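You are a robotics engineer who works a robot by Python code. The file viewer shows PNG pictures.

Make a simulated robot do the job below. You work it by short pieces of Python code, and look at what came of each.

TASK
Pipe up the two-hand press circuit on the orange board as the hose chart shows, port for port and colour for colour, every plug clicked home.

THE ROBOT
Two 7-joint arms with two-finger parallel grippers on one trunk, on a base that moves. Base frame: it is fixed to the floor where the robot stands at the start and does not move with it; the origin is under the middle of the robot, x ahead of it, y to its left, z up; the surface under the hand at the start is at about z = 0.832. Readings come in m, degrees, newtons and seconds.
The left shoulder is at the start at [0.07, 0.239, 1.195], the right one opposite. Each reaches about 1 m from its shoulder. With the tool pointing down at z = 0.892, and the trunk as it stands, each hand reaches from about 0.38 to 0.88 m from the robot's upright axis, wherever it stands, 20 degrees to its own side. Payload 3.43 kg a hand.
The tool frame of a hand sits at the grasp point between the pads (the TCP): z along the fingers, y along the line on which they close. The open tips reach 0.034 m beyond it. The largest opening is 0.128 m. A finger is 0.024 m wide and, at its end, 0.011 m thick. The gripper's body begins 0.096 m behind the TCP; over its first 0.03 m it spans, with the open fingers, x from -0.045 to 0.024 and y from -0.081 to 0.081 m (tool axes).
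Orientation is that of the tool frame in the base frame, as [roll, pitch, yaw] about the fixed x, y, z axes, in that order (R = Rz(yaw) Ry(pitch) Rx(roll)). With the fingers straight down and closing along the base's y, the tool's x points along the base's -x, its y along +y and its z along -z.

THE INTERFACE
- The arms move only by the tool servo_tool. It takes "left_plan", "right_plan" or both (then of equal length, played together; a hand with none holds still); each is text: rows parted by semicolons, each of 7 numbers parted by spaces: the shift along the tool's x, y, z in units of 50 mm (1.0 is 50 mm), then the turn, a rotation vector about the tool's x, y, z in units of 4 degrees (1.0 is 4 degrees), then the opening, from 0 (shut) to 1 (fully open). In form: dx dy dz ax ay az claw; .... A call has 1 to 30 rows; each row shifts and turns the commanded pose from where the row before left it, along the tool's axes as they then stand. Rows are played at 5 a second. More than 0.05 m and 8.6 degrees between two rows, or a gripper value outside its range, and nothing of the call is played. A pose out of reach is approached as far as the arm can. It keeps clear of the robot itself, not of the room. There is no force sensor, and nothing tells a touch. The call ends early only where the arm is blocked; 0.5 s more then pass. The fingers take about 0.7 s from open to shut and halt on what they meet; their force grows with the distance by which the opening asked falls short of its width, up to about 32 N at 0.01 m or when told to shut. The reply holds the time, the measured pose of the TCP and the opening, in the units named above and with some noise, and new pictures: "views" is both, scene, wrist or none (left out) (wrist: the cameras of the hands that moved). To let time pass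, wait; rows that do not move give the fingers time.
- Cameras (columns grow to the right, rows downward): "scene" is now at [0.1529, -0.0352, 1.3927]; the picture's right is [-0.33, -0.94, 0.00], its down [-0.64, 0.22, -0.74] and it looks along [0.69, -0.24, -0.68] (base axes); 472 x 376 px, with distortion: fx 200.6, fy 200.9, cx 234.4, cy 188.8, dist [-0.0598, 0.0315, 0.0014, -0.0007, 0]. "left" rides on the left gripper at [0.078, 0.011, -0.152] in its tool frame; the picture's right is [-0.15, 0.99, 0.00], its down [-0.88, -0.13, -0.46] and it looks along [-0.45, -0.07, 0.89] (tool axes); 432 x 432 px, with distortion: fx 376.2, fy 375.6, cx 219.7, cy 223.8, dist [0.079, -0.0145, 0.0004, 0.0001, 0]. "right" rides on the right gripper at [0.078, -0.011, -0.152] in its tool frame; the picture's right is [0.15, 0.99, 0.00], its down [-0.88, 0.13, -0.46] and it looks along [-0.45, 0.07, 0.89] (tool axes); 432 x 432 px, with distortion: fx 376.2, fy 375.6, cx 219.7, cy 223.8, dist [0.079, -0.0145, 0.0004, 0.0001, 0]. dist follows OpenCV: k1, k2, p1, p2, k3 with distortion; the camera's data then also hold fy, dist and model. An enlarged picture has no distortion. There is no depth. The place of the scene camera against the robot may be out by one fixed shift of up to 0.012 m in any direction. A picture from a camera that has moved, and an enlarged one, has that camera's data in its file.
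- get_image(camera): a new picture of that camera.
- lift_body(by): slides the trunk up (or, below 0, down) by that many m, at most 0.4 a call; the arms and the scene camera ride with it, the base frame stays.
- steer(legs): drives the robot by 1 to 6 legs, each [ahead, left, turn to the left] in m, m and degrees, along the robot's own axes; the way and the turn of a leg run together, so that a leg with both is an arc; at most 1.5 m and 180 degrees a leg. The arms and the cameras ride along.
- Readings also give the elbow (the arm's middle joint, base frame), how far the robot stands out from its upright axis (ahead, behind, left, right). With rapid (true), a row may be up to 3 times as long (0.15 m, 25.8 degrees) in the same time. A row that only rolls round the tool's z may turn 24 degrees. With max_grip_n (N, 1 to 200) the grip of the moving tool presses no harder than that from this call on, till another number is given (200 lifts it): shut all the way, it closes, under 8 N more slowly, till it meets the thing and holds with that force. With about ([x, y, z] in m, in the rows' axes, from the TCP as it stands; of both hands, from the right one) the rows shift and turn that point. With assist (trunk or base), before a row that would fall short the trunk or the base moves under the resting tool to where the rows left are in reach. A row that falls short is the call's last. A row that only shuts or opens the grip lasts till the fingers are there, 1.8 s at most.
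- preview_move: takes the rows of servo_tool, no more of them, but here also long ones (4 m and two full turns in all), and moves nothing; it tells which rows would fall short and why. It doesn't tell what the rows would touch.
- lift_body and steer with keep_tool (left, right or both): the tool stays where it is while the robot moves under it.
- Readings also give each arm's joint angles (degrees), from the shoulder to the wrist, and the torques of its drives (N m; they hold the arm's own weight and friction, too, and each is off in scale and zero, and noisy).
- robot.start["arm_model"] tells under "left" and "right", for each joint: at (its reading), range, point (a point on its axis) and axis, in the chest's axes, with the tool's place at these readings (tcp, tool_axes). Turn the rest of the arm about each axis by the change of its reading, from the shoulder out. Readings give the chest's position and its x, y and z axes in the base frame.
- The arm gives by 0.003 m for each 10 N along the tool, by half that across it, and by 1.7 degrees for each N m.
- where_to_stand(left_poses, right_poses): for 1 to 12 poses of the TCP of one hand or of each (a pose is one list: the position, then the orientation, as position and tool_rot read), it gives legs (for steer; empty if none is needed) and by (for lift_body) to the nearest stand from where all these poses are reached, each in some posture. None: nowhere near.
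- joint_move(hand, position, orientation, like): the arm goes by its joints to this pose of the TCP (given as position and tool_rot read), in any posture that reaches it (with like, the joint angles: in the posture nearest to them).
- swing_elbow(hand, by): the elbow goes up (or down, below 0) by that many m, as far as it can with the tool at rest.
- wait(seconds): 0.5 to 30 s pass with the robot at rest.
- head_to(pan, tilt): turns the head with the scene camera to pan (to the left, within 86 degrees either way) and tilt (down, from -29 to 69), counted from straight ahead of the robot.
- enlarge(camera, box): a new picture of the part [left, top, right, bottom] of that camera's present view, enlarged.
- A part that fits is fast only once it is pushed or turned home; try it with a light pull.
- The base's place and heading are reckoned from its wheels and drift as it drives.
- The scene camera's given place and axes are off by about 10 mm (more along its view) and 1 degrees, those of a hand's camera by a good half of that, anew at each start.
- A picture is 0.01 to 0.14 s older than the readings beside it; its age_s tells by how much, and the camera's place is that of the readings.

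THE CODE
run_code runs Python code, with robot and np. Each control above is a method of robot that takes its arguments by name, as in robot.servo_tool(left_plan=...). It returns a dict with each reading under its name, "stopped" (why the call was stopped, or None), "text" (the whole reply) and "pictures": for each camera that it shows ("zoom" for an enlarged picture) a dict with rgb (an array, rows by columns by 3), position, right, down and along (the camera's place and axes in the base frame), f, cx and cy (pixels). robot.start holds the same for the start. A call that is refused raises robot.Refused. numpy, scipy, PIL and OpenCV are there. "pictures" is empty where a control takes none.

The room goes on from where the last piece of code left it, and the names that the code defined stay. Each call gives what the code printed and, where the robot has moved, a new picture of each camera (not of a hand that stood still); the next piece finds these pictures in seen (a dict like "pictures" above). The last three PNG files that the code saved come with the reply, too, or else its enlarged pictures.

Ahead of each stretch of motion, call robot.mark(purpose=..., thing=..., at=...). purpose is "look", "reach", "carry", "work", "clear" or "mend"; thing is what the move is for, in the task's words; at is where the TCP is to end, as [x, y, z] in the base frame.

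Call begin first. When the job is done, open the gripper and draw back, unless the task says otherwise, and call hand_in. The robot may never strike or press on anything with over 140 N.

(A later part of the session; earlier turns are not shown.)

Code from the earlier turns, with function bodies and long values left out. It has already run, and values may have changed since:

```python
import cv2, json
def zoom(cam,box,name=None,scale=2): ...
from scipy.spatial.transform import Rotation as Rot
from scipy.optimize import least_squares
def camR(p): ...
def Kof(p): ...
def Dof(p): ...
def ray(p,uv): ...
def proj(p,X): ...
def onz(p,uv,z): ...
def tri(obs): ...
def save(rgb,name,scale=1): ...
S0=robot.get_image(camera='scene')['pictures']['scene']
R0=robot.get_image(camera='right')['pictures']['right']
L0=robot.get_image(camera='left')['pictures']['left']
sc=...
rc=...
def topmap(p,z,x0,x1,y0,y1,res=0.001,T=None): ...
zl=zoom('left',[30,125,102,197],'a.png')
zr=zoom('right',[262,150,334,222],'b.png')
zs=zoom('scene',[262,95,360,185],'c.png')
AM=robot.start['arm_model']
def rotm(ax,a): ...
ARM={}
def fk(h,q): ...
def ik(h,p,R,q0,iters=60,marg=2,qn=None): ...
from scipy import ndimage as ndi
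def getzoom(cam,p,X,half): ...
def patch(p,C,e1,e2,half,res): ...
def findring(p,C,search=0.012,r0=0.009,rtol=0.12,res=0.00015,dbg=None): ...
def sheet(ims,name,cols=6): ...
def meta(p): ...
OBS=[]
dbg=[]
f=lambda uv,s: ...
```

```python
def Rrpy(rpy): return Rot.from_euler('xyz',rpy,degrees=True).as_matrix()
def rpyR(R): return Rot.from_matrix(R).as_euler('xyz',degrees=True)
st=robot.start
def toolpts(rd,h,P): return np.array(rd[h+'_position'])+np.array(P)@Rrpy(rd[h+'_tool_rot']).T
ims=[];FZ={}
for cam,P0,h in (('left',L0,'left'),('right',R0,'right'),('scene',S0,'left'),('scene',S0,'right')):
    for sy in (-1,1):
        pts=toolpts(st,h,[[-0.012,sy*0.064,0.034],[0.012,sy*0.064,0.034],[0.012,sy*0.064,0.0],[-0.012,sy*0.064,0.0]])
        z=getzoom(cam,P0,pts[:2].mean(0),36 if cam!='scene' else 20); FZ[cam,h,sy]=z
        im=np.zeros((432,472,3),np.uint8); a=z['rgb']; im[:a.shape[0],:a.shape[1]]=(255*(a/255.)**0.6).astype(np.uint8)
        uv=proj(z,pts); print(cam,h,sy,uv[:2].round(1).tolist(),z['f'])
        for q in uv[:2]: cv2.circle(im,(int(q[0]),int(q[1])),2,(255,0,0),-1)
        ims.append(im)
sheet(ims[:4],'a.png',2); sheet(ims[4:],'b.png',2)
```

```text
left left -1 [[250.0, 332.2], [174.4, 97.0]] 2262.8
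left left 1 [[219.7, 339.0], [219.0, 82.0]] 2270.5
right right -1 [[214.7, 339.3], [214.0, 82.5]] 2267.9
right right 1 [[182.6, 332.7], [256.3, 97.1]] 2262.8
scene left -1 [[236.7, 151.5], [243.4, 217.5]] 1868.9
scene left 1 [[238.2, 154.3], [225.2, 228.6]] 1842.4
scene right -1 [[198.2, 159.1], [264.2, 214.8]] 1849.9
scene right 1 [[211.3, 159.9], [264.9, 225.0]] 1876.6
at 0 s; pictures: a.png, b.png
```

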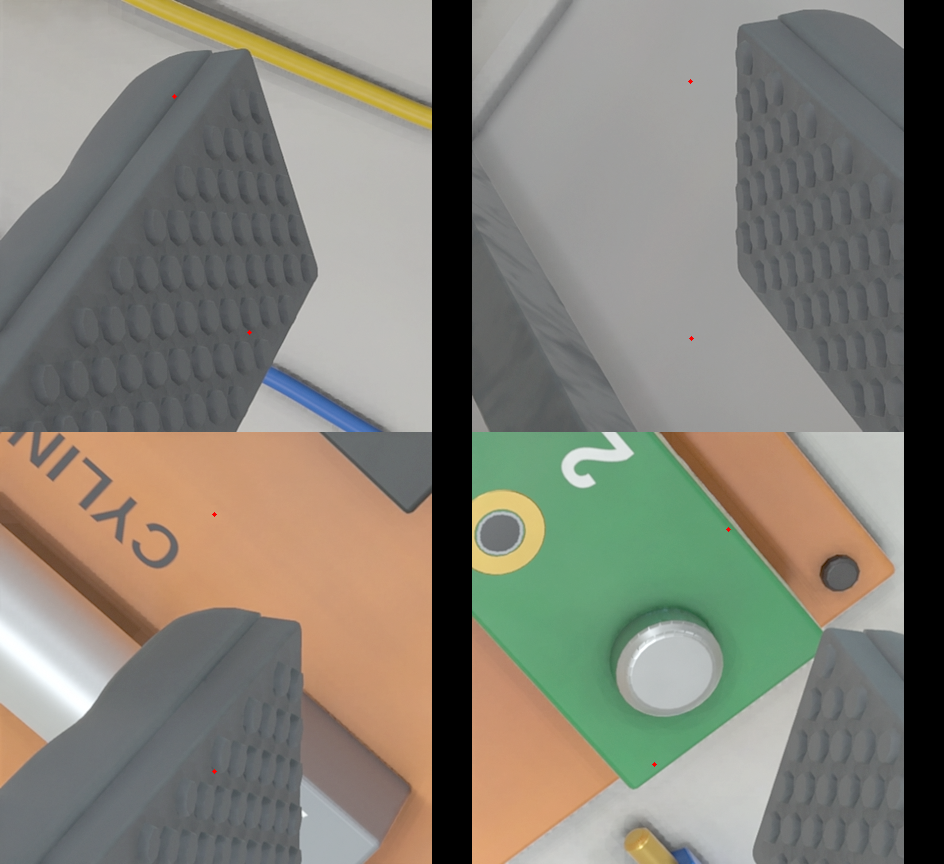

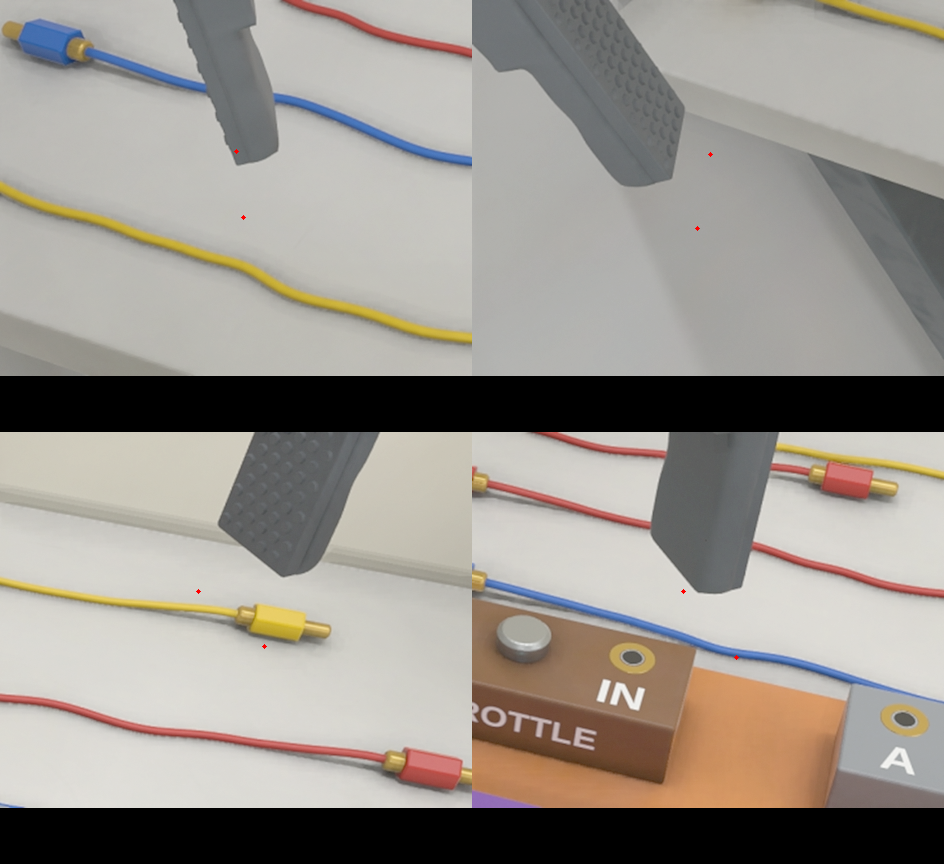

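```python
for i in range(3):
    r=robot.get_image(camera='right'); print(r.keys(),meta(r['pictures']['right'])['position'],r['pictures']['right']['along'])
ims=[]
for sy in (-1,1):
    pts=toolpts(st,'right',[[-0.012-0.009,sy*0.064+0.008,0.034],[0.012-0.009,sy*0.064+0.008,0.034]])
    z=getzoom('right',R0,pts.mean(0),36); FZ['right','right',sy]=z
    ims.append((255*(z['rgb']/255.)**0.6).astype(np.uint8))
sheet(ims,'a.png',2)
# plugs seen in several cameras
pl={'Y3r':{'scene':f((523,580),2.5),'left':f((131,324),2)},'B3r':{'scene':f((545,542),2.5),'left':f((90,421),2),'right':f((832,629),2.5)},'R3r':{'scene':f((555,517),2.5),'right':f((772,684),2.5)},'B1l':{'scene':f((643,442),2.5),'right':f((428,796),2.5)},'R1l':{'scene':f((644,416),2.5),'right':f((371,871),2.5)}}
def colmask(rgb,c):
    hsv=cv2.cvtColor(rgb,cv2.COLOR_RGB2HSV).astype(int); H,S,V=hsv[...,0],hsv[...,1],hsv[...,2]
    if c=='B': return (H>100)&(H<125)&(S>130)&(V>35)
    if c=='R': return ((H<5)|(H>170))&(S>130)&(V>35)
    if c=='Y': return (H>=21)&(H<32)&(S>185)&(V>60)
P0s={'scene':S0,'left':L0,'right':R0}; ims=[]; PZ={}
for k,d in pl.items():
    for cam,uv in d.items():
        X=onz(P0s[cam],uv,0.838); z=getzoom(cam,P0s[cam],X,36 if cam!='scene' else 30); PZ[k,cam]=z
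        c=proj(z,X); s=z['f']*0.03/np.linalg.norm(X-z['position'])
        M=np.array([[120/s,0,120-c[0]*120/s],[0,120/s,120-c[1]*120/s]])
        im=cv2.warpAffine(z['rgb'],M,(240,240),flags=cv2.INTER_CUBIC); mk=colmask(im,k[0])
        mk=cv2.morphologyEx(mk.astype(np.uint8),cv2.MORPH_CLOSE,np.ones((3,3))); mk=cv2.morphologyEx(mk,cv2.MORPH_OPEN,cv2.getStructuringElement(cv2.MORPH_ELLIPSE,(21,21)))
        n,lab,stt,cen=cv2.connectedComponentsWithStats(mk); i=1+np.argmin(np.linalg.norm(cen[1:]-120,axis=1))
        cs,_=cv2.findContours((lab==i).astype(np.uint8),0,1); cv2.drawContours(im,cs,-1,(0,255,0),1); ims.append(im)
        uvz=(cen[i]-120)*s/120+c
        OBS.append(dict(cam=cam,p=meta(z),name=k,uv=uvz,st=0,sig=3))
sheet(ims,'b.png',4)
```

```text
dict_keys(['stopped', 'text', 'taken', 'pictures']) [ 0.3446 -0.3176  1.3024] [ 0.4492  0.0681 -0.8908]
dict_keys(['stopped', 'text', 'taken', 'pictures']) [ 0.3446 -0.3176  1.3024] [ 0.4492  0.0681 -0.8908]
dict_keys(['stopped', 'text', 'taken', 'pictures']) [ 0.3446 -0.3176  1.3024] [ 0.4492  0.0681 -0.8908]
at 0 s; pictures: a.png, b.png
```

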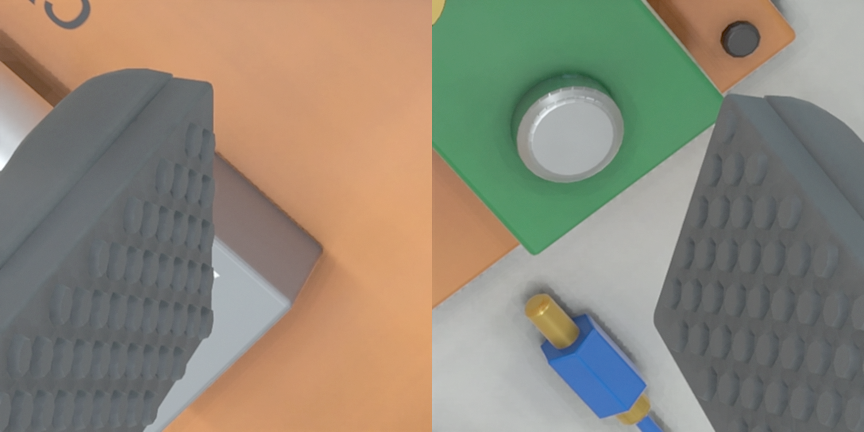

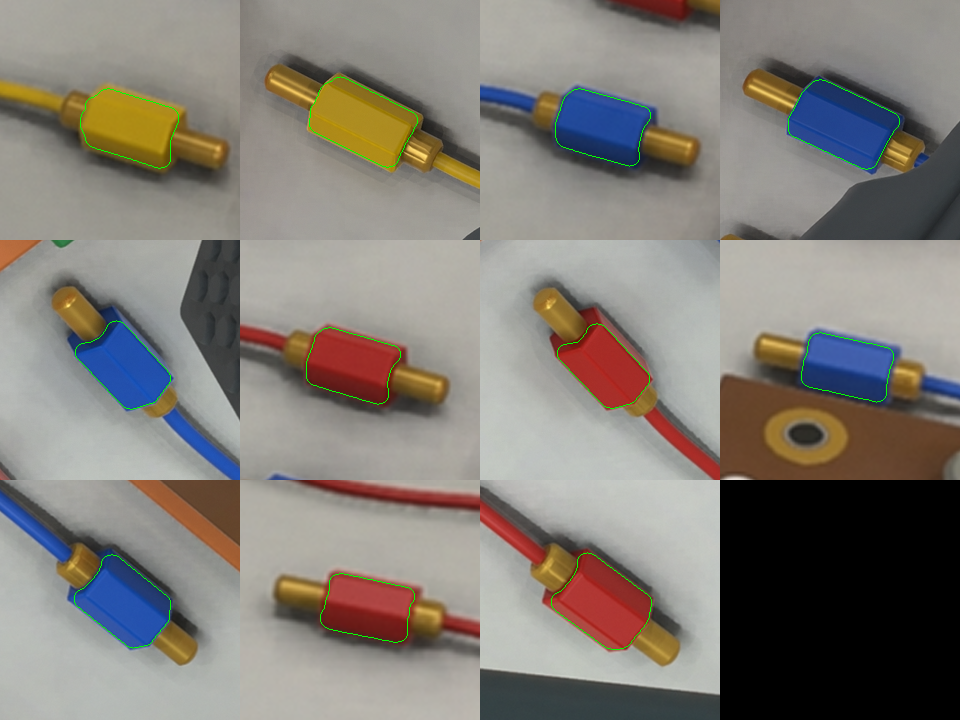

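```python
TIP=[]  # (cam, p, hand, reading, sx, sy, uv)
for (cam,h,sy),lst in {('left','left',-1):[(1,(249,48)),(-1,(319,271))],('left','left',1):[(1,(266,26)),(-1,(266,271))],
    ('right','right',-1):[(1,(213,82)),(-1,(213,331))],('right','right',1):[(1,(725-432,93)),(-1,(653-432,321))],
    ('scene','left',-1):[(1,(238,165))],('scene','left',1):[(1,(200,181)),(-1,(213,107))],('scene','right',-1):[(-1,(218,93)),(1,(283,145))],('scene','right',1):[(1,(271,156))]}.items():
    for sx,uv in lst: TIP.append(dict(cam=cam,p=meta(FZ[cam,h,sy]),pos=np.array(st[h+'_position']),R=Rrpy(st[h+'_tool_rot']),op=st[h+'_opening'],sx=sx,sy=sy,uv=np.array(uv,float)))
CAL={c:np.zeros(6) for c in ('scene','left','right')}
def corr(p,cam,cal=None):
    c=CAL[cam] if cal is None else cal; Rm=camR(p); U,_,Vt=np.linalg.svd(Rm); Rm=U@Vt
    q=dict(p); q['position']=np.array(p['position'])+c[3:]@Rm
    Rn=Rot.from_rotvec(c[:3]).as_matrix().T@Rm; q['right'],q['down'],q['along']=Rn; return q
PORTS=list(sc.keys())
LM={}
for o in OBS:
    if o['name'] not in LM: LM[o['name']]=onz(o['p'],o['uv'],0.885 if o['name'] in PORTS else 0.838)
def ba0():
    names=list(LM); cams=['scene','left','right']
    x0=np.r_[np.concatenate([CAL[c] for c in cams]),0.885,0.838,0.0115,0.0,0.034,np.concatenate([LM[n] for n in names])]
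    def res(x):
        cal={c:x[6*i:6*i+6] for i,c in enumerate(cams)}; zp,zt,hw,oy,tz=x[18:23]; L={n:x[23+3*i:26+3*i] for i,n in enumerate(names)}
        r=[]
        for o in OBS: r+=list((proj(corr(o['p'],o['cam'],cal[o['cam']]),L[o['name']])-o['uv'])/o['sig'])
        for t in TIP:
            X=t['pos']+t['R']@np.array([t['sx']*hw,t['sy']*(t['op']/2+oy),tz]); r+=list((proj(corr(t['p'],t['cam'],cal[t['cam']]),X)-t['uv'])/3)
        for c in cams: r+=list(cal[c][:3]/np.radians(1 if c=='scene' else 0.6))+list(cal[c][3:]/(0.012 if c=='scene' else 0.006))
        for n in names: r.append((L[n][2]-zp)/0.0003 if n in PORTS else (L[n][2]-zt)/0.0003)
        r+=[(zt-0.838)/0.003,(hw-0.012)/0.0005,oy/0.0005,(tz-0.034)/0.0005]
        return np.array(r)
    s=least_squares(res,x0,loss='soft_l1',x_scale=0.001); x=s.x
    for i,c in enumerate(cams): CAL[c]=x[6*i:6*i+6]; print(c,np.degrees(CAL[c][:3]),CAL[c][3:])
    print(x[18:23],s.cost)
    for i,n in enumerate(names): LM[n]=x[23+3*i:26+3*i]
    r=res(x); print(r[:2*len(OBS)].round(1)); print(r[2*len(OBS):2*len(OBS)+2*len(TIP)].round(1))
ba0()
d=(LM['V14']-LM['V2'])+(LM['P1']-LM['P3'])+(LM['X']-LM['Y'])+(LM['CA']-LM['CB']); TH=np.arctan2(d[1],d[0])-np.pi/2; print(np.degrees(TH))
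RT=rotm([0,0,1],TH)
def W(p): return np.array(p,float)@RT.T
def T(p): return np.array(p,float)@RT
for n in LM: print(n,T(LM[n]))
```

```text
scene [-0.1742 -0.0304  0.2318] [0.0004 0.0131 0.0083]
left [-0.4003 -0.2332  0.3062] [-0.0046  0.0044 -0.0063]
right [ 0.5913 -0.6216  0.3592] [-0.0058 -0.0066 -0.0006]
[0.8642 0.8287 0.0117 0.0008 0.0339] 11.750605696475125
[-0.4 -0.4  0.1  0.2  0.4  0.3  0.2  0.3  0.3  0.2 -0.2  0.5 -0.2  0.4  0.1 -0.2  0.1  0.1  0.1 -0.4  0.5  0.  -0.  -0.1 -0.2 -0.1 -0.3 -0.2 -0.  -0.  -0.
 -0.  -0.   0.  -0.  -0.  -0.1 -0.2  0.   0.1  0.1  0.2  0.   0.1  0.1  0.1 -0.1  0.1 -0.1  0.1  0.  -0.   0.   0.1  0.1 -0.1  0.1  0.1  0.  -0.  -0.  -0.1
 -0.  -0.1 -0.  -0.7  0.  -0.2 -0.2 -0.7 -0.   0.2  0.1 -0.6 -0.3 -0.9  0.  -0.3 -0.  -0.4  0.  -0.1  0.  -0.3  0.  -0.1]
[ 0.  -0.4  0.   0.3  0.1 -0.2 -0.1  0.4  0.1  1.1 -0.5 -0.2  0.3 -0.3 -0.3 -0.5 -1.3 -0.1  0.  -0.6  0.2 -0.  -0.4 -0.   0.2  0.4 -0.   0.2]
-39.23849881646061
OUT [0.7298 0.1979 0.8642]
IN [0.7297 0.1097 0.8642]
X [0.6197 0.1625 0.8641]
A [0.6197 0.1184 0.8642]
Y [0.6197 0.0744 0.8641]
L2 [0.5127 0.1534 0.8642]
L1 [0.5128 0.1113 0.8642]
P1 [0.5129 0.0273 0.8641]
P2 [ 0.5129 -0.0167  0.8642]
P3 [ 0.513  -0.0606  0.8641]
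V14 [ 0.6197 -0.0454  0.8641]
V1 [ 0.6197 -0.0893  0.8641]
V4 [ 0.6197 -0.1331  0.8641]
V2 [ 0.6197 -0.1769  0.8641]
R1 [ 0.5129 -0.1445  0.8642]
R2 [ 0.5129 -0.1864  0.8642]
CA [0.7292 0.0019 0.8642]
CB [ 0.7291 -0.1635  0.8642]
Y3r [0.4724 0.2773 0.8287]
B3r [0.5404 0.2777 0.8287]
R3r [0.5888 0.2854 0.8287]
B1l [0.8    0.2045 0.8287]
R1l [0.873  0.2222 0.8287]
at 0 s; pictures: none, as the robot has not moved
```

```python
ZT=0.8227
Sc=corr(S0,'scene')
tiles=[corr(robot.enlarge(camera='scene',box=b)['pictures']['zoom'],'scene') for b in ([80,95,255,235],[220,125,400,268])]
m=topmap(Sc,ZT+0.006,0.35,1.15,-0.35,0.85,0.001,W)
for z in tiles:
    mm=topmap(z,ZT+0.006,0.35,1.15,-0.35,0.85,0.001,W); k=cv2.erode((mm.sum(2)>0).astype(np.uint8),np.ones((7,7)))>0; m[k]=mm[k]
for u in np.arange(0.4,1.15,0.1):
    y=int((1.15-u)*1000); cv2.line(m,(0,y),(12,y),(0,0,255),1); cv2.putText(m,'%.1f'%u,(14,y+4),0,0.4,(0,0,255),1)
for v in np.arange(-0.3,0.85,0.1):
    x=int((0.85-v)*1000); cv2.line(m,(x,788),(x,800),(0,0,255),1); cv2.putText(m,'%.1f'%v,(x-10,784),0,0.4,(0,0,255),1)
save(m,'a.png')
g=lambda uv,z:T(onz(Sc,f(uv,2.5),z))
print('chart bottom right',g((556,487),ZT),'foot rear right',g((606,422),ZT))
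print('table front right',g((1018,783),ZT),'rear right',g((933,428),ZT),'front left',g((240,510),ZT),'left edge',g((330,425),ZT))
print('base front corner',onz(Sc,f((604,888),2.5),0.25),onz(Sc,f((604,888),2.5),0.15),onz(Sc,f((604,888),2.5),0.3))
print('leg',g((405,715),0),g((770,866),0),g((810,884),0),'wall floor',g((335,795),0),g((400,700),0))
vr=g((556,487),ZT)[1]
o=T(Sc['position']); d=T(ray(Sc,f((598,291),2.5))); tr=o+d*(vr-o[1])/d[1]; print('chart top right',tr)
d=T(ray(Sc,f((382,253),2.5))); print('chart top left',o+d*(tr[0]-o[0])/d[0],o+d*(tr[2]-o[2])/d[2])
Rc=corr(R0,'right'); print('chart br right cam',T(onz(Rc,f((716,755),2.5),ZT)),T(onz(Rc,f((480,886),2.5),ZT)))
print(tri([(Sc,f((604,888),2.5)),(Rc,f((975,70),2.5))]))
```

```text
chart bottom right [0.6533 0.3079 0.8227] foot rear right [0.8409 0.2867 0.8227]
table front right [ 0.4214 -0.2825  0.8227] rear right [ 1.0312 -0.2864  0.8227] front left [0.4418 0.7482 0.8227] left edge [0.6632 0.7641 0.8227]
base front corner [ 0.2705 -0.1063  0.25  ] [ 0.2812 -0.1126  0.15  ] [ 0.2652 -0.1031  0.3   ]
leg [0.4708 0.7124 0.    ] [ 0.4675 -0.2419  0.    ] [ 0.4649 -0.3266  0.    ] wall floor [0.2504 0.7621 0.    ] [0.5002 0.7488 0.    ]
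chart top right [0.8491 0.3079 1.0628]
chart top left [0.8491 0.7035 1.078 ] [0.8851 0.7357 1.0628]
chart br right cam [0.6481 0.3062 0.8227] [0.8342 0.2838 0.8227]
(array([ 0.2657, -0.0719,  0.6021]), [np.float64(0.03477235813121724), np.float64(0.03477235813121719)])
at 0 s; pictures: a.png
```

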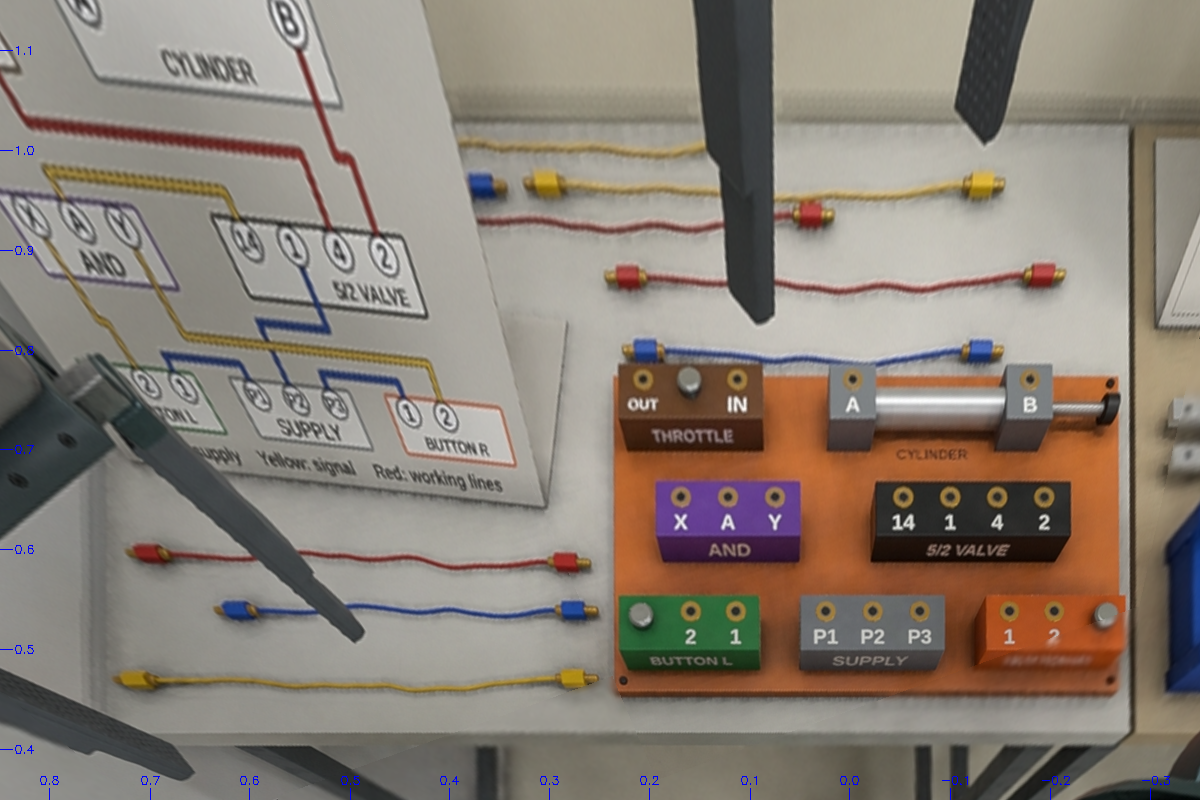

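```python
A=np.array([0.6505,0.307,ZT]); B=np.array([0.8375,0.2852,ZT]); e=(B-A)/np.linalg.norm(B-A); nrm=np.array([-e[1],e[0],0])
o=T(Sc['position']); d=T(ray(Sc,f((598,291),2.5))); TR=o+d*((A-o)@nrm)/(d@nrm); print('top right',TR)
d=T(ray(Sc,f((382,253),2.5))); TL=o+d*((TR-o)@e)/(d@e); print('top left',TL,np.linalg.norm(TL-TR))
CH=dict(BR=A,TR=TR,TL=TL,BL=A+(TL-TR))
# wall corner from the vertical corner line
for uv in ((375,5),(425,250)):
    d=T(ray(Sc,f(uv,2.5))); print('corner if v=.765',o+d*(0.765-o[1])/d[1])
z=robot.enlarge(camera='scene',box=[280,10,430,130])['pictures']['zoom']; zc=corr(z,'scene'); im=cv2.resize(z['rgb'],None,fx=2,fy=2,interpolation=cv2.INTER_CUBIC)
for P,c in (([[0.024,-0.066,-0.096],[0.024,0.066,-0.096],[-0.024,0.066,-0.096],[-0.024,0.066,-0.126],[0.024,0.066,-0.126]],(255,0,0)),([[0.078,-0.011,-0.152],[0,0,-0.236],[0,0,-0.181]],(0,255,0))):
    for q in proj(zc,toolpts(st,'right',P)): cv2.circle(im,(int(2*q[0]),int(2*q[1])),3,c,-1)
save(im,'a.png')
z=robot.enlarge(camera='scene',box=[345,150,400,195])['pictures']['zoom']; save(z['rgb'],'b.png',1.5)
r=robot.preview_move(left_plan='0 0 0 0 0 10 1; 2 0 0 0 0 0 1'); print(r)
```

```text
top right [0.796  0.29   1.0863]
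top left [0.8437 0.6987 1.0803] 0.4114519397209934
corner if v=.765 [1.0536 0.765  1.3987]
corner if v=.765 [1.0487 0.765  1.0122]
{'stopped': None, 'text': 'every row is in reach', 'every row is in reach': '', 'pictures': {}}
at 0 s; pictures: scene, a.png, b.png
```

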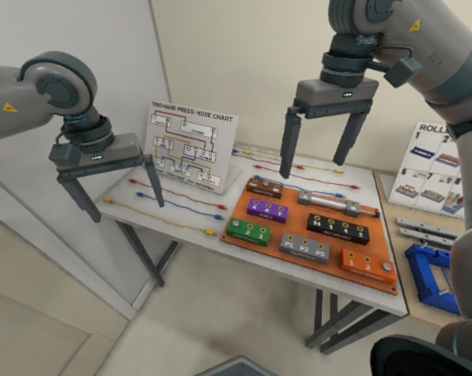

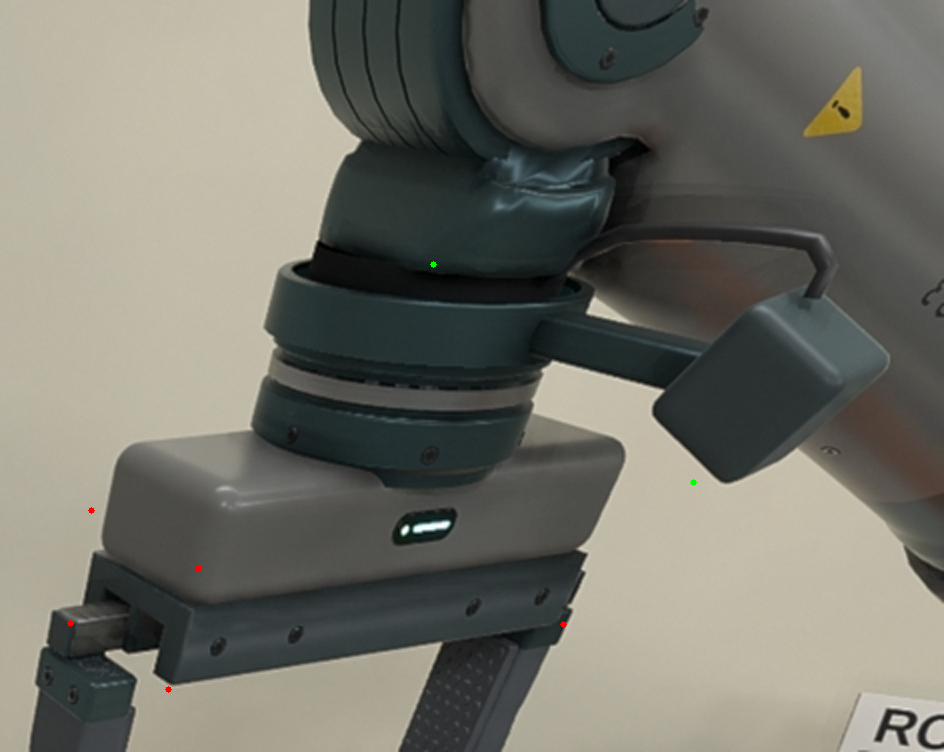

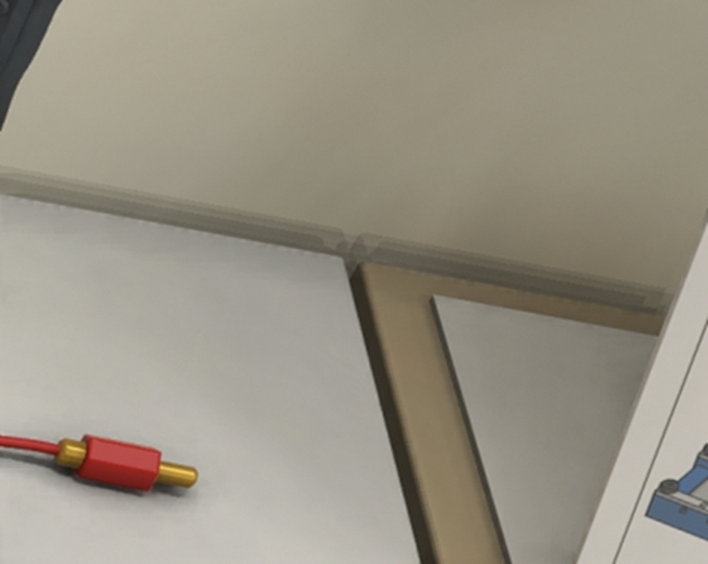

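```python
UP=np.array([0,0,1.])
def dirh(deg): return np.array([np.cos(np.radians(deg)),np.sin(np.radians(deg)),0])
def pickR(n,al):
    a=np.radians(al); z=np.sin(a)*n-np.cos(a)*UP; x=-(np.sin(a)*UP+np.cos(a)*n); return np.c_[x,np.cross(z,x),z]
def insR(fw,be):   # fw: horizontal direction in which the tool points
    b=np.radians(be); z=np.sin(b)*fw-np.cos(b)*UP; x=np.sin(b)*UP+np.cos(b)*fw; return np.c_[x,np.cross(z,x),z]
R00=np.diag([-1.,1,-1]); Ev=np.array([0.0326,0,-0.4285]); Fv=np.array([-0.0326,0,-0.3365])
SW=np.radians(np.arange(-180,180,5.))
def aik(h,p,R):
    """chest frame; returns array of (q7, elbow3, wrist3) within limits"""
    sg=1 if h=='left' else -1; S=np.array([0.0654,sg*0.239,0]); Wr=p-0.236*R[:,2]; w=Wr-S; D=np.linalg.norm(w)
    a,b=np.linalg.norm(Ev),np.linalg.norm(Fv); c=(D*D-a*a-b*b)/(2*a*b)
    if abs(c)>1: return np.zeros((0,13))
    q4=np.arccos(c)+np.arctan2(0.0326,0.4285)+np.arctan2(0.0326,0.3365)
    R4=rotm([0,-1,0],q4); w0=Ev+R4@Fv; wn=w/D; w0n=w0/np.linalg.norm(w0)
    ax=np.cross(w0n,wn); Ra=rotm(ax/np.linalg.norm(ax),np.arccos(np.clip(w0n@wn,-1,1)))
    Rs=Rot.from_rotvec(SW[:,None]*wn)*Rot.from_matrix(Ra); e=Rs.as_euler('YXZ',degrees=True)
    Rw=(Rs*Rot.from_matrix(R4)).inv()*Rot.from_matrix(R@R00.T); e2=Rw.as_euler('ZYZ',degrees=True)
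    wrap=lambda x:(x+180)%360-180; out=[]; El=S+Rs.apply(Ev); rng=ARM[h]['rng']
    for ea in (e,np.c_[e[:,0]+180,180-e[:,1],e[:,2]+180]):
        for eb in (e2,np.c_[e2[:,0]+180,-e2[:,1],e2[:,2]+180]):
            q=wrap(np.c_[-ea[:,0],sg*ea[:,1],sg*ea[:,2],np.full(len(SW),np.degrees(q4)),sg*eb[:,0],-eb[:,1],sg*eb[:,2]])
            ok=((q>rng[:,0])&(q<rng[:,1])).all(1); out.append(np.c_[q,El,np.tile(Wr,(len(SW),1))][ok])
    return np.vstack(out)
for h in ARM:
    x,R,P,A_=fk(h,st[h+'_joint angles']); s=aik(h,x,R); i=np.argmin(abs(s[:,:7]-st[h+'_joint angles']).sum(1)); print(s[i,:7],st[h+'_joint angles'])
def dchart(P):
    o=CH['BR']; e1=CH['BL']-o; e2=CH['TR']-o; l1,l2=np.linalg.norm(e1),np.linalg.norm(e2); e1=e1/l1; e2=e2/l2
    a=np.clip((P-o)@e1,0,l1); b=np.clip((P-o)@e2,0,l2); return np.linalg.norm(P-(o+a[...,None]*e1+b[...,None]*e2),axis=-1)
def denv(P): return np.minimum.reduce([dchart(P),1.04-P[...,0],0.76-P[...,1],np.hypot(np.maximum(P[...,2]-0.87,0),np.maximum(0.42-P[...,0],0))])
def evalpose(h,p,R,stand):
    """table frame; stand=(u,v,heading deg,chest z) -> best (score,q,elbow,clear,jointmargin)"""
    C=rotm([0,0,1],np.radians(stand[2])); c=np.array([stand[0],stand[1],stand[3]])
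    s=aik(h,(p-c)@C,C.T@R)
    if not len(s): return None
    sg=1 if h=='left' else -1
    s=s[(s[:,1]<100)&(sg*s[:,8]>0.17)]
    if not len(s): return None
    E=s[:,7:10]@C.T+c; Wr=s[:,10:13]@C.T+c; S=c+C@[0.0654,sg*0.239,0]; t=np.linspace(0,1,8)[None,:,None]
    cl=np.minimum((denv(E[:,None]*(1-t)+Wr[:,None]*t)-0.062).min(1),(denv(E[:,None]*(1-t)+S*t)-0.075).min(1))
    rng=ARM[h]['rng']; jm=np.minimum(s[:,:7]-rng[:,0],rng[:,1]-s[:,:7]); jm[:,3]=np.minimum(s[:,3]-22,144-s[:,3]); jm=jm.min(1)
    sc_=np.minimum(cl/0.003,jm); i=np.argmax(np.minimum(sc_,25)+0.01*jm); return sc_[i],s[i,:7],E[i],cl[i],jm[i]
PL=dict(Y3r=(0.472,0.277),B3r=(0.540,0.278),R3r=(0.589,0.285),B1l=(0.8,0.2045),B1r=(0.8,-0.131),R1l=(0.873,0.222),R1r=(0.875,-0.194),R2r=(0.935,0.038),Y1l=(0.966,0.303),Y1r=(0.966,-0.134),B2r=(0.965,0.368),Y2r=(1.003,0.11))
def pickpose(k,al,yaw=0):
    n=dirh((-90 if k[-1]=='r' else 90)+yaw); R=pickR(n,al); return np.r_[PL[k],ZT+0.006]-R@[0.005,0,0.035],R
def inspose(k,be,yaw,dz=0):
    R=insR(dirh(yaw),be); return T(LM[k])+[0,0,0.011+dz]-R@[0,0,0.027],R
tests=[('R1r L','left',pickpose('R1r',48)),('R1l R','right',pickpose('R1l',48)),('R2r L','left',pickpose('R2r',45,10)),('R2r R','right',pickpose('R2r',45,0)),('Y1r L','left',pickpose('Y1r',48,10)),('Y2r L','left',pickpose('Y2r',42,28)),('Y2r R','right',pickpose('Y2r',42,28)),('B2r L','left',pickpose('B2r',10,0)),('B2r R','right',pickpose('B2r',10,0)),
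 ('R3r L','left',pickpose('R3r',48,8)),('Y3r L','left',pickpose('Y3r',48)),('OUT L','left',inspose('OUT',42,-25)),('CA R','right',inspose('CA',42,25)),('X L','left',inspose('X',42,-20)),('V2 R','right',inspose('V2',42,20)),('L1 L','left',inspose('L1',42,-20)),('P2 R','right',inspose('P2',42,20))]
import itertools
print(' '*24,' '.join('%6s'%t[0] for t in tests))
for stand in itertools.product((0.0,0.1,0.17,0.25),(-0.1,0.0,0.1),(0,),(1.2,1.35)):
    o=[evalpose(h,p,R,stand) for _,h,(p,R) in tests]; print('%24s'%str(stand),' '.join('%6s'%('-' if x is None else '%.0f'%x[0]) for x in o))
```

```text
[ 91.5746  28.7067 -74.2781 114.5576 -82.0258 104.2604 -92.835 ] [92.9, 28.9, -76.4, 114.5, -81.4, 102.5, -93.0]
[  97.959    59.0281  -62.9835  127.9375  -64.7409  113.1466 -104.8972] [94.5, 58.3, -58.9, 128.0, -65.0, 115.1, -104.0]
                          R1r L  R1l R  R2r L  R2r R  Y1r L  Y2r L  Y2r R  B2r L  B2r R  R3r L  Y3r L  OUT L   CA R    X L   V2 R   L1 L   P2 R
     (0.0, -0.1, 0, 1.2)      -      -      -      -      -      -      -      -      -     27     27     42     35     19     20      0     17
    (0.0, -0.1, 0, 1.35)      -      -      -      -      -      -      -      -      -     27     27     38     32     32     32     15     30
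      (0.0, 0.0, 0, 1.2)      -      -      -      -      -      -      -      -      -     27     26     39     44     17     17      1      7
     (0.0, 0.0, 0, 1.35)      -      -      -      -      -      -      -      -      -     27     27     43     45     30     30     16     21
      (0.0, 0.1, 0, 1.2)      -      -      -      -      -      -      -      -      -     17     18     39     39     20     19      7      1
     (0.0, 0.1, 0, 1.35)      -      -      -      -      -      -      -      -      -     25     25     43     46     33     32     21     16
     (0.1, -0.1, 0, 1.2)     16      -      2      -      -      -      -      -      -     27     27     24     35      3      4      -      6
    (0.1, -0.1, 0, 1.35)      -      -      -      -      -      -      -      -      -     27     27     36     36     17     18      4     20
      (0.1, 0.0, 0, 1.2)      -      -      6      -      -      -      -      -      -     25     21     20     26      1      1      -      -
     (0.1, 0.0, 0, 1.35)      -      -      -      -      -      -      -      -      -     27     27     33     38     16     16      5     10
      (0.1, 0.1, 0, 1.2)      -     13     -5      -      -      -      -      -      -     10     13     21     21      5      4      -      -
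     (0.1, 0.1, 0, 1.35)      -      -      -      -      -      -      -      -      -     27     26     34     34     19     18     11      5
    (0.17, -0.1, 0, 1.2)     26      -      9      -     15     12      -      -      -     27     25     13     24      -      -      -      -
   (0.17, -0.1, 0, 1.35)     22      -     15      -      -     -2      -      -      -     27     27     26     37      9     10      -     15
     (0.17, 0.0, 0, 1.2)     25     25      1      -     15      4      -     -0      -     23     12      9     15      -      -      -      -
    (0.17, 0.0, 0, 1.35)      -      -      9      -      -     -1      -      -      -     27     27     22     28      8      8      -      5
     (0.17, 0.1, 0, 1.2)      -     27     -5      -      -    -11      -      3      -      9      3      9      9      -      -      -      -
    (0.17, 0.1, 0, 1.35)      -     20     -4      -      -    -12      -      -      -     25     22     23     23     11     10      6      -
    (0.25, -0.1, 0, 1.2)     20     18     -8      -     15     11      -      4      -     27     18      1     14      -      -      -      -
   (0.25, -0.1, 0, 1.35)     26      -     14      -     15     13      -      4      -     27     27     16     27      2      3      -     13
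     (0.25, 0.0, 0, 1.2)     18     27     -5      -     14     -4      -      4      -     14      5      -      3      -      -      -      -
    (0.25, 0.0, 0, 1.35)     25     26      9      -     15      2      -      4      -     27     23     12     18      0      0      -      2
     (0.25, 0.1, 0, 1.2)      7     27     -3      -     12     -1      -      4      -      5      -      -      -      -      -      -      -
    (0.25, 0.1, 0, 1.35)      -     27     -0      -      -      2      -      4      -     23     15     13     13      4      3      3      -
at 0 s; pictures: none, as the robot has not moved
```

```python
robot.mark(purpose='look',thing='room beside the table',at=list(st['right_position']))
r=robot.head_to(pan=-80,tilt=35); RD=r
print(r['text'])
S1=r['pictures']['scene']; save(S1['rgb'],'a.png',2)
tests=[('R1r L','left',pickpose('R1r',48)),('R2r L','left',pickpose('R2r',45,10)),('Y1r L','left',pickpose('Y1r',48,10)),('Y2r L','left',pickpose('Y2r',42,28)),
 ('R3r L','left',pickpose('R3r',48,8)),('OUT L','left',inspose('OUT',42,-30)),('CA R','right',inspose('CA',42,25)),('IN L','left',inspose('IN',42,-20)),('V4 R','right',inspose('V4',42,20)),('CB L','left',inspose('CB',42,-30)),('V2 R','right',inspose('V2',42,30)),('A L','left',inspose('A',42,-35)),('V14 R','right',inspose('V14',42,25))]
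print(' '*24,' '.join('%6s'%t[0] for t in tests))
for stand in itertools.product((0.1,0.15),(-0.12,-0.05),(-20,-10,0),(1.22,1.32)):
    o=[evalpose(h,p,R,stand) for _,h,(p,R) in tests]; print('%24s'%str(stand),' '.join('%6s'%('-' if x is None else '%.0f'%x[0]) for x in o))
```

```text
clock: 1.7
left_position: [0.515, 0.093, 1.0628]
left_tool_rot: [179.9, -0.2, -179.9]
left_opening: 0.1278
left_joint angles: [92.9, 28.9, -76.4, 114.5, -81.3, 102.6, -93.1]
left_joint torques: [25.99, 0.21, 8.84, -2.2, 0.1, -0.1, -0.2]
left_elbow: [0.4614, 0.4183, 1.2238]
right_position: [0.4219, -0.3081, 1.1482]
right_tool_rot: [179.8, -0.2, -180.0]
right_opening: 0.1279
right_joint angles: [94.4, 58.4, -58.9, 127.9, -65.1, 115.1, -104.1]
right_joint torques: [18.25, 0.56, 7.0, -1.32, 0.26, 0.1, 0.22]
right_elbow: [0.3156, -0.5908, 1.2303]
trunk travel left (down, up): [-0.675, 0.265]
robot x, y, heading: [0.0016, -0.0022, -0.2]
stands out: [0.564, 0.299, 0.49, 0.67]
chest position: [0.0038, -0.0017, 1.195]
chest axes: [[1.0, 0.0, -0.0038], [0.0, 1.0, 0.0009], [0.0038, -0.0009, 1.0]]
head pan, tilt: [-80.0, 35.1]
                          R1r L  R2r L  Y1r L  Y2r L  R3r L  OUT L   CA R   IN L   V4 R   CB L   V2 R    A L  V14 R
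 (0.1, -0.12, -20, 1.22)     26     21     15     13     26     19      -      9     23     15     21      -     21
 (0.1, -0.12, -20, 1.32)     26     20     10      6     27     27      -     18     31     24     29     10     23
 (0.1, -0.12, -10, 1.22)     26     19      8      6     27     23     23     14     16     23     14      3     24
 (0.1, -0.12, -10, 1.32)     18     -4      -      -     27     31     23     23     25     29     22     13     31
   (0.1, -0.12, 0, 1.22)     14      -      -      -     27     28     34     21      9     30      7      8     17
   (0.1, -0.12, 0, 1.32)      -      -      -      -     27     36     34     29     18     31     16     17     26
 (0.1, -0.05, -20, 1.22)     25     21     15     12     25     14     22      8     19     21     19      -     24
 (0.1, -0.05, -20, 1.32)     27     18      5      6     27     22     22     17     27     29     27      6     32
 (0.1, -0.05, -10, 1.22)     27     17      1      6     26     18     33     13     12     29     11      0     17
 (0.1, -0.05, -10, 1.32)      9      6      -      -     27     27     32     22     21     26     20     10     26
   (0.1, -0.05, 0, 1.22)      2      0      -      -     27     25     31     20      5     33      5      6     10
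   (0.1, -0.05, 0, 1.32)      -      -      -      -     27     33     39     29     14     37     14     15     19
(0.15, -0.12, -20, 1.22)     25     21     15     18     22     12      -      2     15      8     13      -     21
(0.15, -0.12, -20, 1.32)     27     22     15     14     27     21      -     12     24     17     21      5     24
(0.15, -0.12, -10, 1.22)     26     20     15     14     27     15     24      7      9     15      6      -     17
(0.15, -0.12, -10, 1.32)     27     20     15      8     27     24     25     16     18     24     15      7     25
  (0.15, -0.12, 0, 1.22)     27     15     14      8     27     20     30     12      3     22      -      1     11
  (0.15, -0.12, 0, 1.32)     21      9      -      -     27     29     34     21     13     26     10     11     20
(0.15, -0.05, -20, 1.22)     24     21     15     17     23      6     23      -     11     14     10      -     16
(0.15, -0.05, -20, 1.32)     27     21     15     13     27     16     24     10     20     23     19      1     25
(0.15, -0.05, -10, 1.22)     26     14     15     13     26     11     30      5      4     22      4      -     10
(0.15, -0.05, -10, 1.32)     27     17     13      7     27     20     34     15     14     26     13      4     19
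  (0.15, -0.05, 0, 1.22)     27     13      8      7     27     16     23     12      -     26      -      -      4
  (0.15, -0.05, 0, 1.32)     13     12      -     -3     27     25     31     21      8     37      8      9     13
at 2 s; pictures: scene, a.png
```

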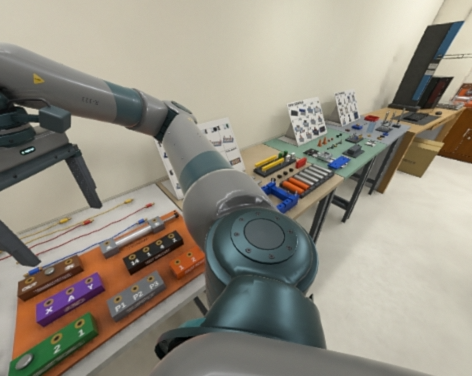

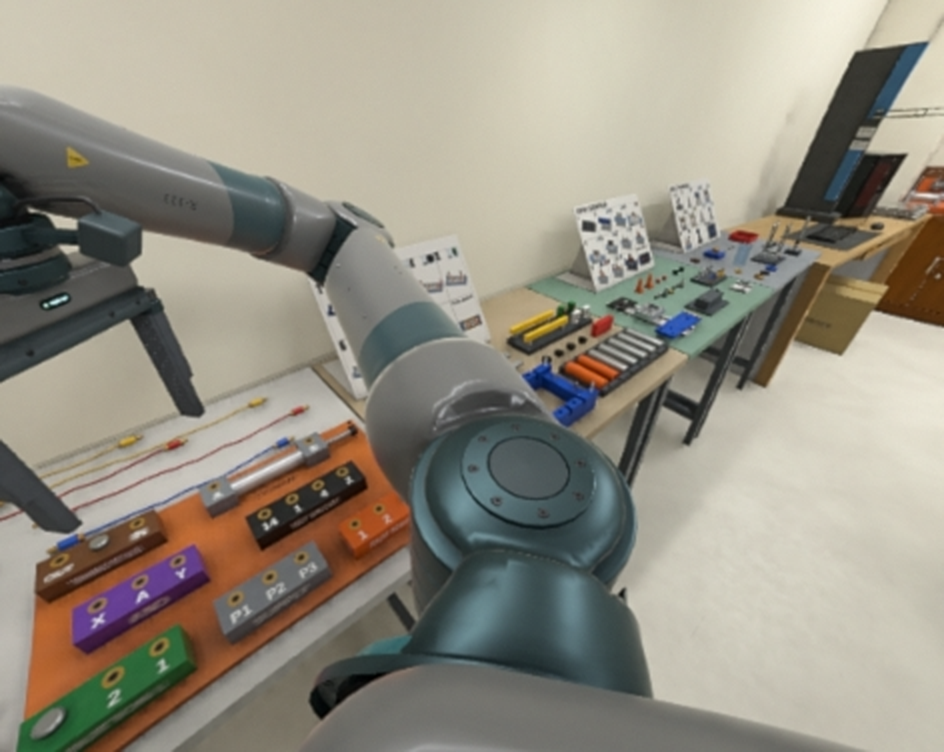

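```python
from scipy.spatial import ConvexHull
DIM=dict(rv=0.0069,lb=0.022,rn=0.0032,ln=0.012,rc=0.0043,lc=0.008)
def solids(D):
    h=D['lb']/2
    return [(6,[(-h,D['rv']),(h,D['rv'])]),
            (24,[(h,D['rn']),(h+D['ln']-0.0014,D['rn']),(h+D['ln']-0.0004,D['rn']-0.0008),(h+D['ln'],D['rn']-0.0018)]),
            (24,[(-h-D['lc'],D['rc']-0.001),(-h-D['lc']+0.001,D['rc']),(-h,D['rc'])])]
def verts(D):
    out=[]
    for n,pr in solids(D):
        th=np.arange(n)*2*np.pi/n; out.append(np.array([[r*np.cos(t),r*np.sin(t),a] for a,r in pr for t in th]))
    return out
def topo():
    out=[]
    for (n,pr),V in zip(solids(DIM),verts(DIM)):
        m=len(pr); F=[[k*n+i,k*n+(i+1)%n,(k+1)*n+(i+1)%n,(k+1)*n+i] for k in range(m-1) for i in range(n)]+[list(range(n))[::-1],list(range((m-1)*n,m*n))]
        E={}
        for fi,fc in enumerate(F):
            for a,b in zip(fc,fc[1:]+fc[:1]): E.setdefault((min(a,b),max(a,b)),[]).append(fi)
        out.append((np.array([fc[:3] for fc in F]),np.array(list(E.keys())),np.array(list(E.values()))))
    return out
TOPO=topo()
def planes(V,F):
    N=np.cross(V[F[:,1]]-V[F[:,0]],V[F[:,2]]-V[F[:,1]]); N/=np.linalg.norm(N,axis=1)[:,None]; return N,(N*V[F[:,0]]).sum(1)
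def hidden(P,o,N,d,eps=1e-4):
    D=o-P; num=(d-eps)[None]-P@N.T; den=D@N.T
    with np.errstate(divide='ignore',invalid='ignore'): t=num/den
    lo=np.where(den<0,t,-np.inf).max(1); hi=np.where(den>0,t,np.inf).min(1); return (np.maximum(lo,0)<np.minimum(hi,1))
def boxplanes(c,R,hs): N=np.r_[R.T,-R.T]; return N,N@c+np.r_[hs,hs]
def fingers(pos,R,op,m=0.0006):
    return [boxplanes(pos+R@[0,s*(op/2+0.007),-0.033],R,np.array([0.012+m,0.007+m,0.067+m])) for s in (-1,1)]
def samples(c,R,D,p,occ,step=0.0007):
    o=(p['position']-c)@R; Vs=verts(D); PLs=[planes(V,t[0]) for V,t in zip(Vs,TOPO)]; out=[]
    for si,(V,(F,E,EF),(N,d)) in enumerate(zip(Vs,TOPO,PLs)):
        fr=N@o-d>0; a,b=fr[EF[:,0]],fr[EF[:,1]]
        for ei in np.where((a|b) if si==0 else (a!=b))[0]:
            i,j=E[ei]
            if si==1 and max(i,j)<24: continue
            if si==2 and min(i,j)>=48: continue
            L=np.linalg.norm(V[i]-V[j]); k=max(1,int(L/step)); ts=(np.arange(k)+0.5)/k
            if si==0: ts=ts[(ts*L>0.0009)&((1-ts)*L>0.0009)]
            out+=[(si,i,j,t,int(a[ei]!=b[ei])) for t in ts]
    S=np.array(out); P=spts(S,D)[0]; vis=np.ones(len(S),bool)
    for si,(N,d) in enumerate(PLs): vis&=~(hidden(P,o,N,d,-2e-4)&(S[:,0]!=si))
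    Pw=P@R.T+c
    for N,d in occ: vis&=~hidden(Pw,p['position'],N,d,0)
    return S[vis]
def spts(S,D):
    Vs=verts(D); V=np.vstack(Vs); off=np.r_[0,np.cumsum([len(v) for v in Vs])][S[:,0].astype(int)]
    A=V[off+S[:,1].astype(int)]; B=V[off+S[:,2].astype(int)]; return A+(B-A)*S[:,3:4],B-A
def feat(rgb,sg):
    f=cv2.GaussianBlur(rgb.astype(np.float32),(0,0),sg); l=np.log(f+14); m=l.mean(2,keepdims=True); return np.dstack([(l-m)*1.0,m*0.55])
def edgesearch(Fm,uv,nn,rng):
    s=np.arange(-rng,rng+0.01,0.5); xs=uv[:,0:1]+nn[:,0:1]*s; ys=uv[:,1:2]+nn[:,1:2]*s
    pr=np.stack([ndi.map_coordinates(Fm[...,k],[ys,xs],order=1,mode='nearest') for k in range(Fm.shape[2])],-1)
    g=np.linalg.norm(np.gradient(pr,axis=1),axis=2)*2; gw=g*np.exp(-0.5*(s/(0.8*rng))**2); i=np.clip(gw.argmax(1),1,len(s)-2); r=np.arange(len(uv))
    a,b,c=g[r,i-1],g[r,i],g[r,i+1]; dl=np.clip(0.5*(a-c)/np.minimum(a-2*b+c,-1e-9),-1,1); return s[i]+0.5*dl,b
def fitplug(views,c,R,prior=None,dims=(),D=None,rngs=(0.002,0.0012,0.0008,0.0005,0.0004)):
    """views: list of (corrected picture, occluders); prior(c,R)->residuals"""
    D=dict(D or DIM); Fs=[feat(p['rgb'],1.2) for p,_ in views]; c=np.array(c,float)
    for rg in rngs:
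        data=[]
        for (p,occ),Fm in zip(views,Fs):
            S=samples(c,R,D,p,occ); P,Tg=spts(S,D); uv=proj(p,P@R.T+c); t=proj(p,(P+Tg*0.01)@R.T+c)-uv; t/=np.linalg.norm(t,axis=1)[:,None]+1e-12; nn=np.c_[-t[:,1],t[:,0]]
            ppm=p['f']/((c-p['position'])@p['along']); off,g=edgesearch(Fm,uv,nn,max(2.5,rg*ppm))
            H,Wd=Fm.shape[:2]; w=np.clip(g/0.06,0,1)*np.where(S[:,4]>0,1,0.7)*((uv>2)&(uv<[Wd-3,H-3])).all(1)
            data.append((p,S,uv+nn*off[:,None],nn,w,max(0.5,ppm*rg/4)))
        def un(x):
            Dn=dict(D); Dn.update({k:D[k]+x[6+i] for i,k in enumerate(dims)}); return c+x[:3],Rot.from_rotvec(x[3:6]*100).as_matrix()@R,Dn
        def res(x):
            c2,R2,Dn=un(x); r=[]
            for p,S,tg,nn,w,sg in data:
                e=((proj(p,spts(S,Dn)[0]@R2.T+c2)-tg)*nn).sum(1)/sg; r.append(0.5*np.sqrt(w)*np.sign(e)*np.sqrt(np.log1p(e*e)+1e-12))
            if prior: r.append(np.array(prior(c2,R2),float))
            r.append(x/0.003); return np.concatenate(r)
        s=least_squares(res,np.zeros(6+len(dims)),x_scale=1e-4,diff_step=None,max_nfev=15); c,R,D=un(s.x)
    cov=np.linalg.inv(s.jac.T@s.jac)
    sc_=0
    for p,S,tg,nn,w,sg in data:
        e=((proj(p,spts(S,D)[0]@R.T+c)-tg)*nn).sum(1)/sg; sc_+=(w*np.exp(-e*e/2)).mean()/len(data)
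    return dict(c=c,R=R,D=D,score=sc_,sd=np.sqrt(np.diag(cov))[:6]*np.r_[1,1,1,5730,5730,5730])
def drawplug(p,occ,ft,size=432,half=0.03,gam=0.75):
    c,R,D=ft['c'],ft['R'],ft['D']; u=proj(p,c); s=p['f']*half/((c-p['position'])@p['along']); k=size/2/s
    M=np.array([[k,0,size/2-u[0]*k],[0,k,size/2-u[1]*k]]); im=cv2.warpAffine(p['rgb'],M,(size,size),flags=cv2.INTER_CUBIC); im=(255*(im/255.)**gam).astype(np.uint8)
    S=samples(c,R,D,p,occ)
    for q in proj(p,spts(S,D)[0]@R.T+c)*k+M[:,2]: cv2.circle(im,(int(q[0]*16),int(q[1]*16)),12,(0,255,0),-1,cv2.LINE_AA,4)
    return im
def flatR(n): e1=np.cross(UP,n); return np.c_[e1,np.cross(n,e1),n]
ims=[]
for k in pl:
    n=W(dirh(-90 if k[-1]=='r' else 90))
    for cam in pl[k]:
        if cam=='scene': continue
        p=corr(PZ[k,cam],cam); ft=fitplug([(p,[])],LM[k],flatR(n),prior=lambda c,R:[(c[2]-ZT-0.006)/1e-4,R[2,2]/0.01,R[2,0]/0.05],dims=list(DIM))
        print(k,cam,T(ft['c']),T(ft['R'][:,2]),{a:round(b*1000,2) for a,b in ft['D'].items()},round(ft['score'],2)); ims.append(drawplug(p,[],ft,400))
sheet(ims,'a.png',3)
```

```text
Y3r left [0.4724 0.2783 0.8287] [ 0.0031 -1.      0.0037] {'rv': np.float64(8.69), 'lb': np.float64(21.17), 'rn': np.float64(3.5), 'ln': np.float64(13.32), 'rc': np.float64(4.04), 'lc': np.float64(7.19)} 0.64
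B3r left [0.5401 0.2787 0.8287] [-0.0072 -0.9999  0.0108] {'rv': np.float64(8.7), 'lb': np.float64(21.83), 'rn': np.float64(3.49), 'ln': np.float64(12.98), 'rc': np.float64(4.12), 'lc': np.float64(6.26)} 0.58
B3r right [0.5406 0.2755 0.8287] [-0.0267 -0.9996  0.0006] {'rv': np.float64(6.81), 'lb': np.float64(22.98), 'rn': np.float64(3.7), 'ln': np.float64(8.48), 'rc': np.float64(5.03), 'lc': np.float64(6.33)} 0.32
R3r right [0.5889 0.2832 0.8287] [-0.0644 -0.9979  0.001 ] {'rv': np.float64(6.91), 'lb': np.float64(21.88), 'rn': np.float64(3.61), 'ln': np.float64(10.0), 'rc': np.float64(5.6), 'lc': np.float64(6.34)} 0.28
B1l right [0.7999 0.2019 0.8287] [ 0.0045  1.     -0.0003] {'rv': np.float64(8.67), 'lb': np.float64(22.85), 'rn': np.float64(3.35), 'ln': np.float64(13.4), 'rc': np.float64(4.34), 'lc': np.float64(5.55)} 0.54
R1l right [0.8731 0.2196 0.8287] [-0.0004  1.     -0.0007] {'rv': np.float64(8.66), 'lb': np.float64(22.77), 'rn': np.float64(3.38), 'ln': np.float64(13.54), 'rc': np.float64(4.36), 'lc': np.float64(5.44)} 0.58
at 2 s; pictures: a.png
```

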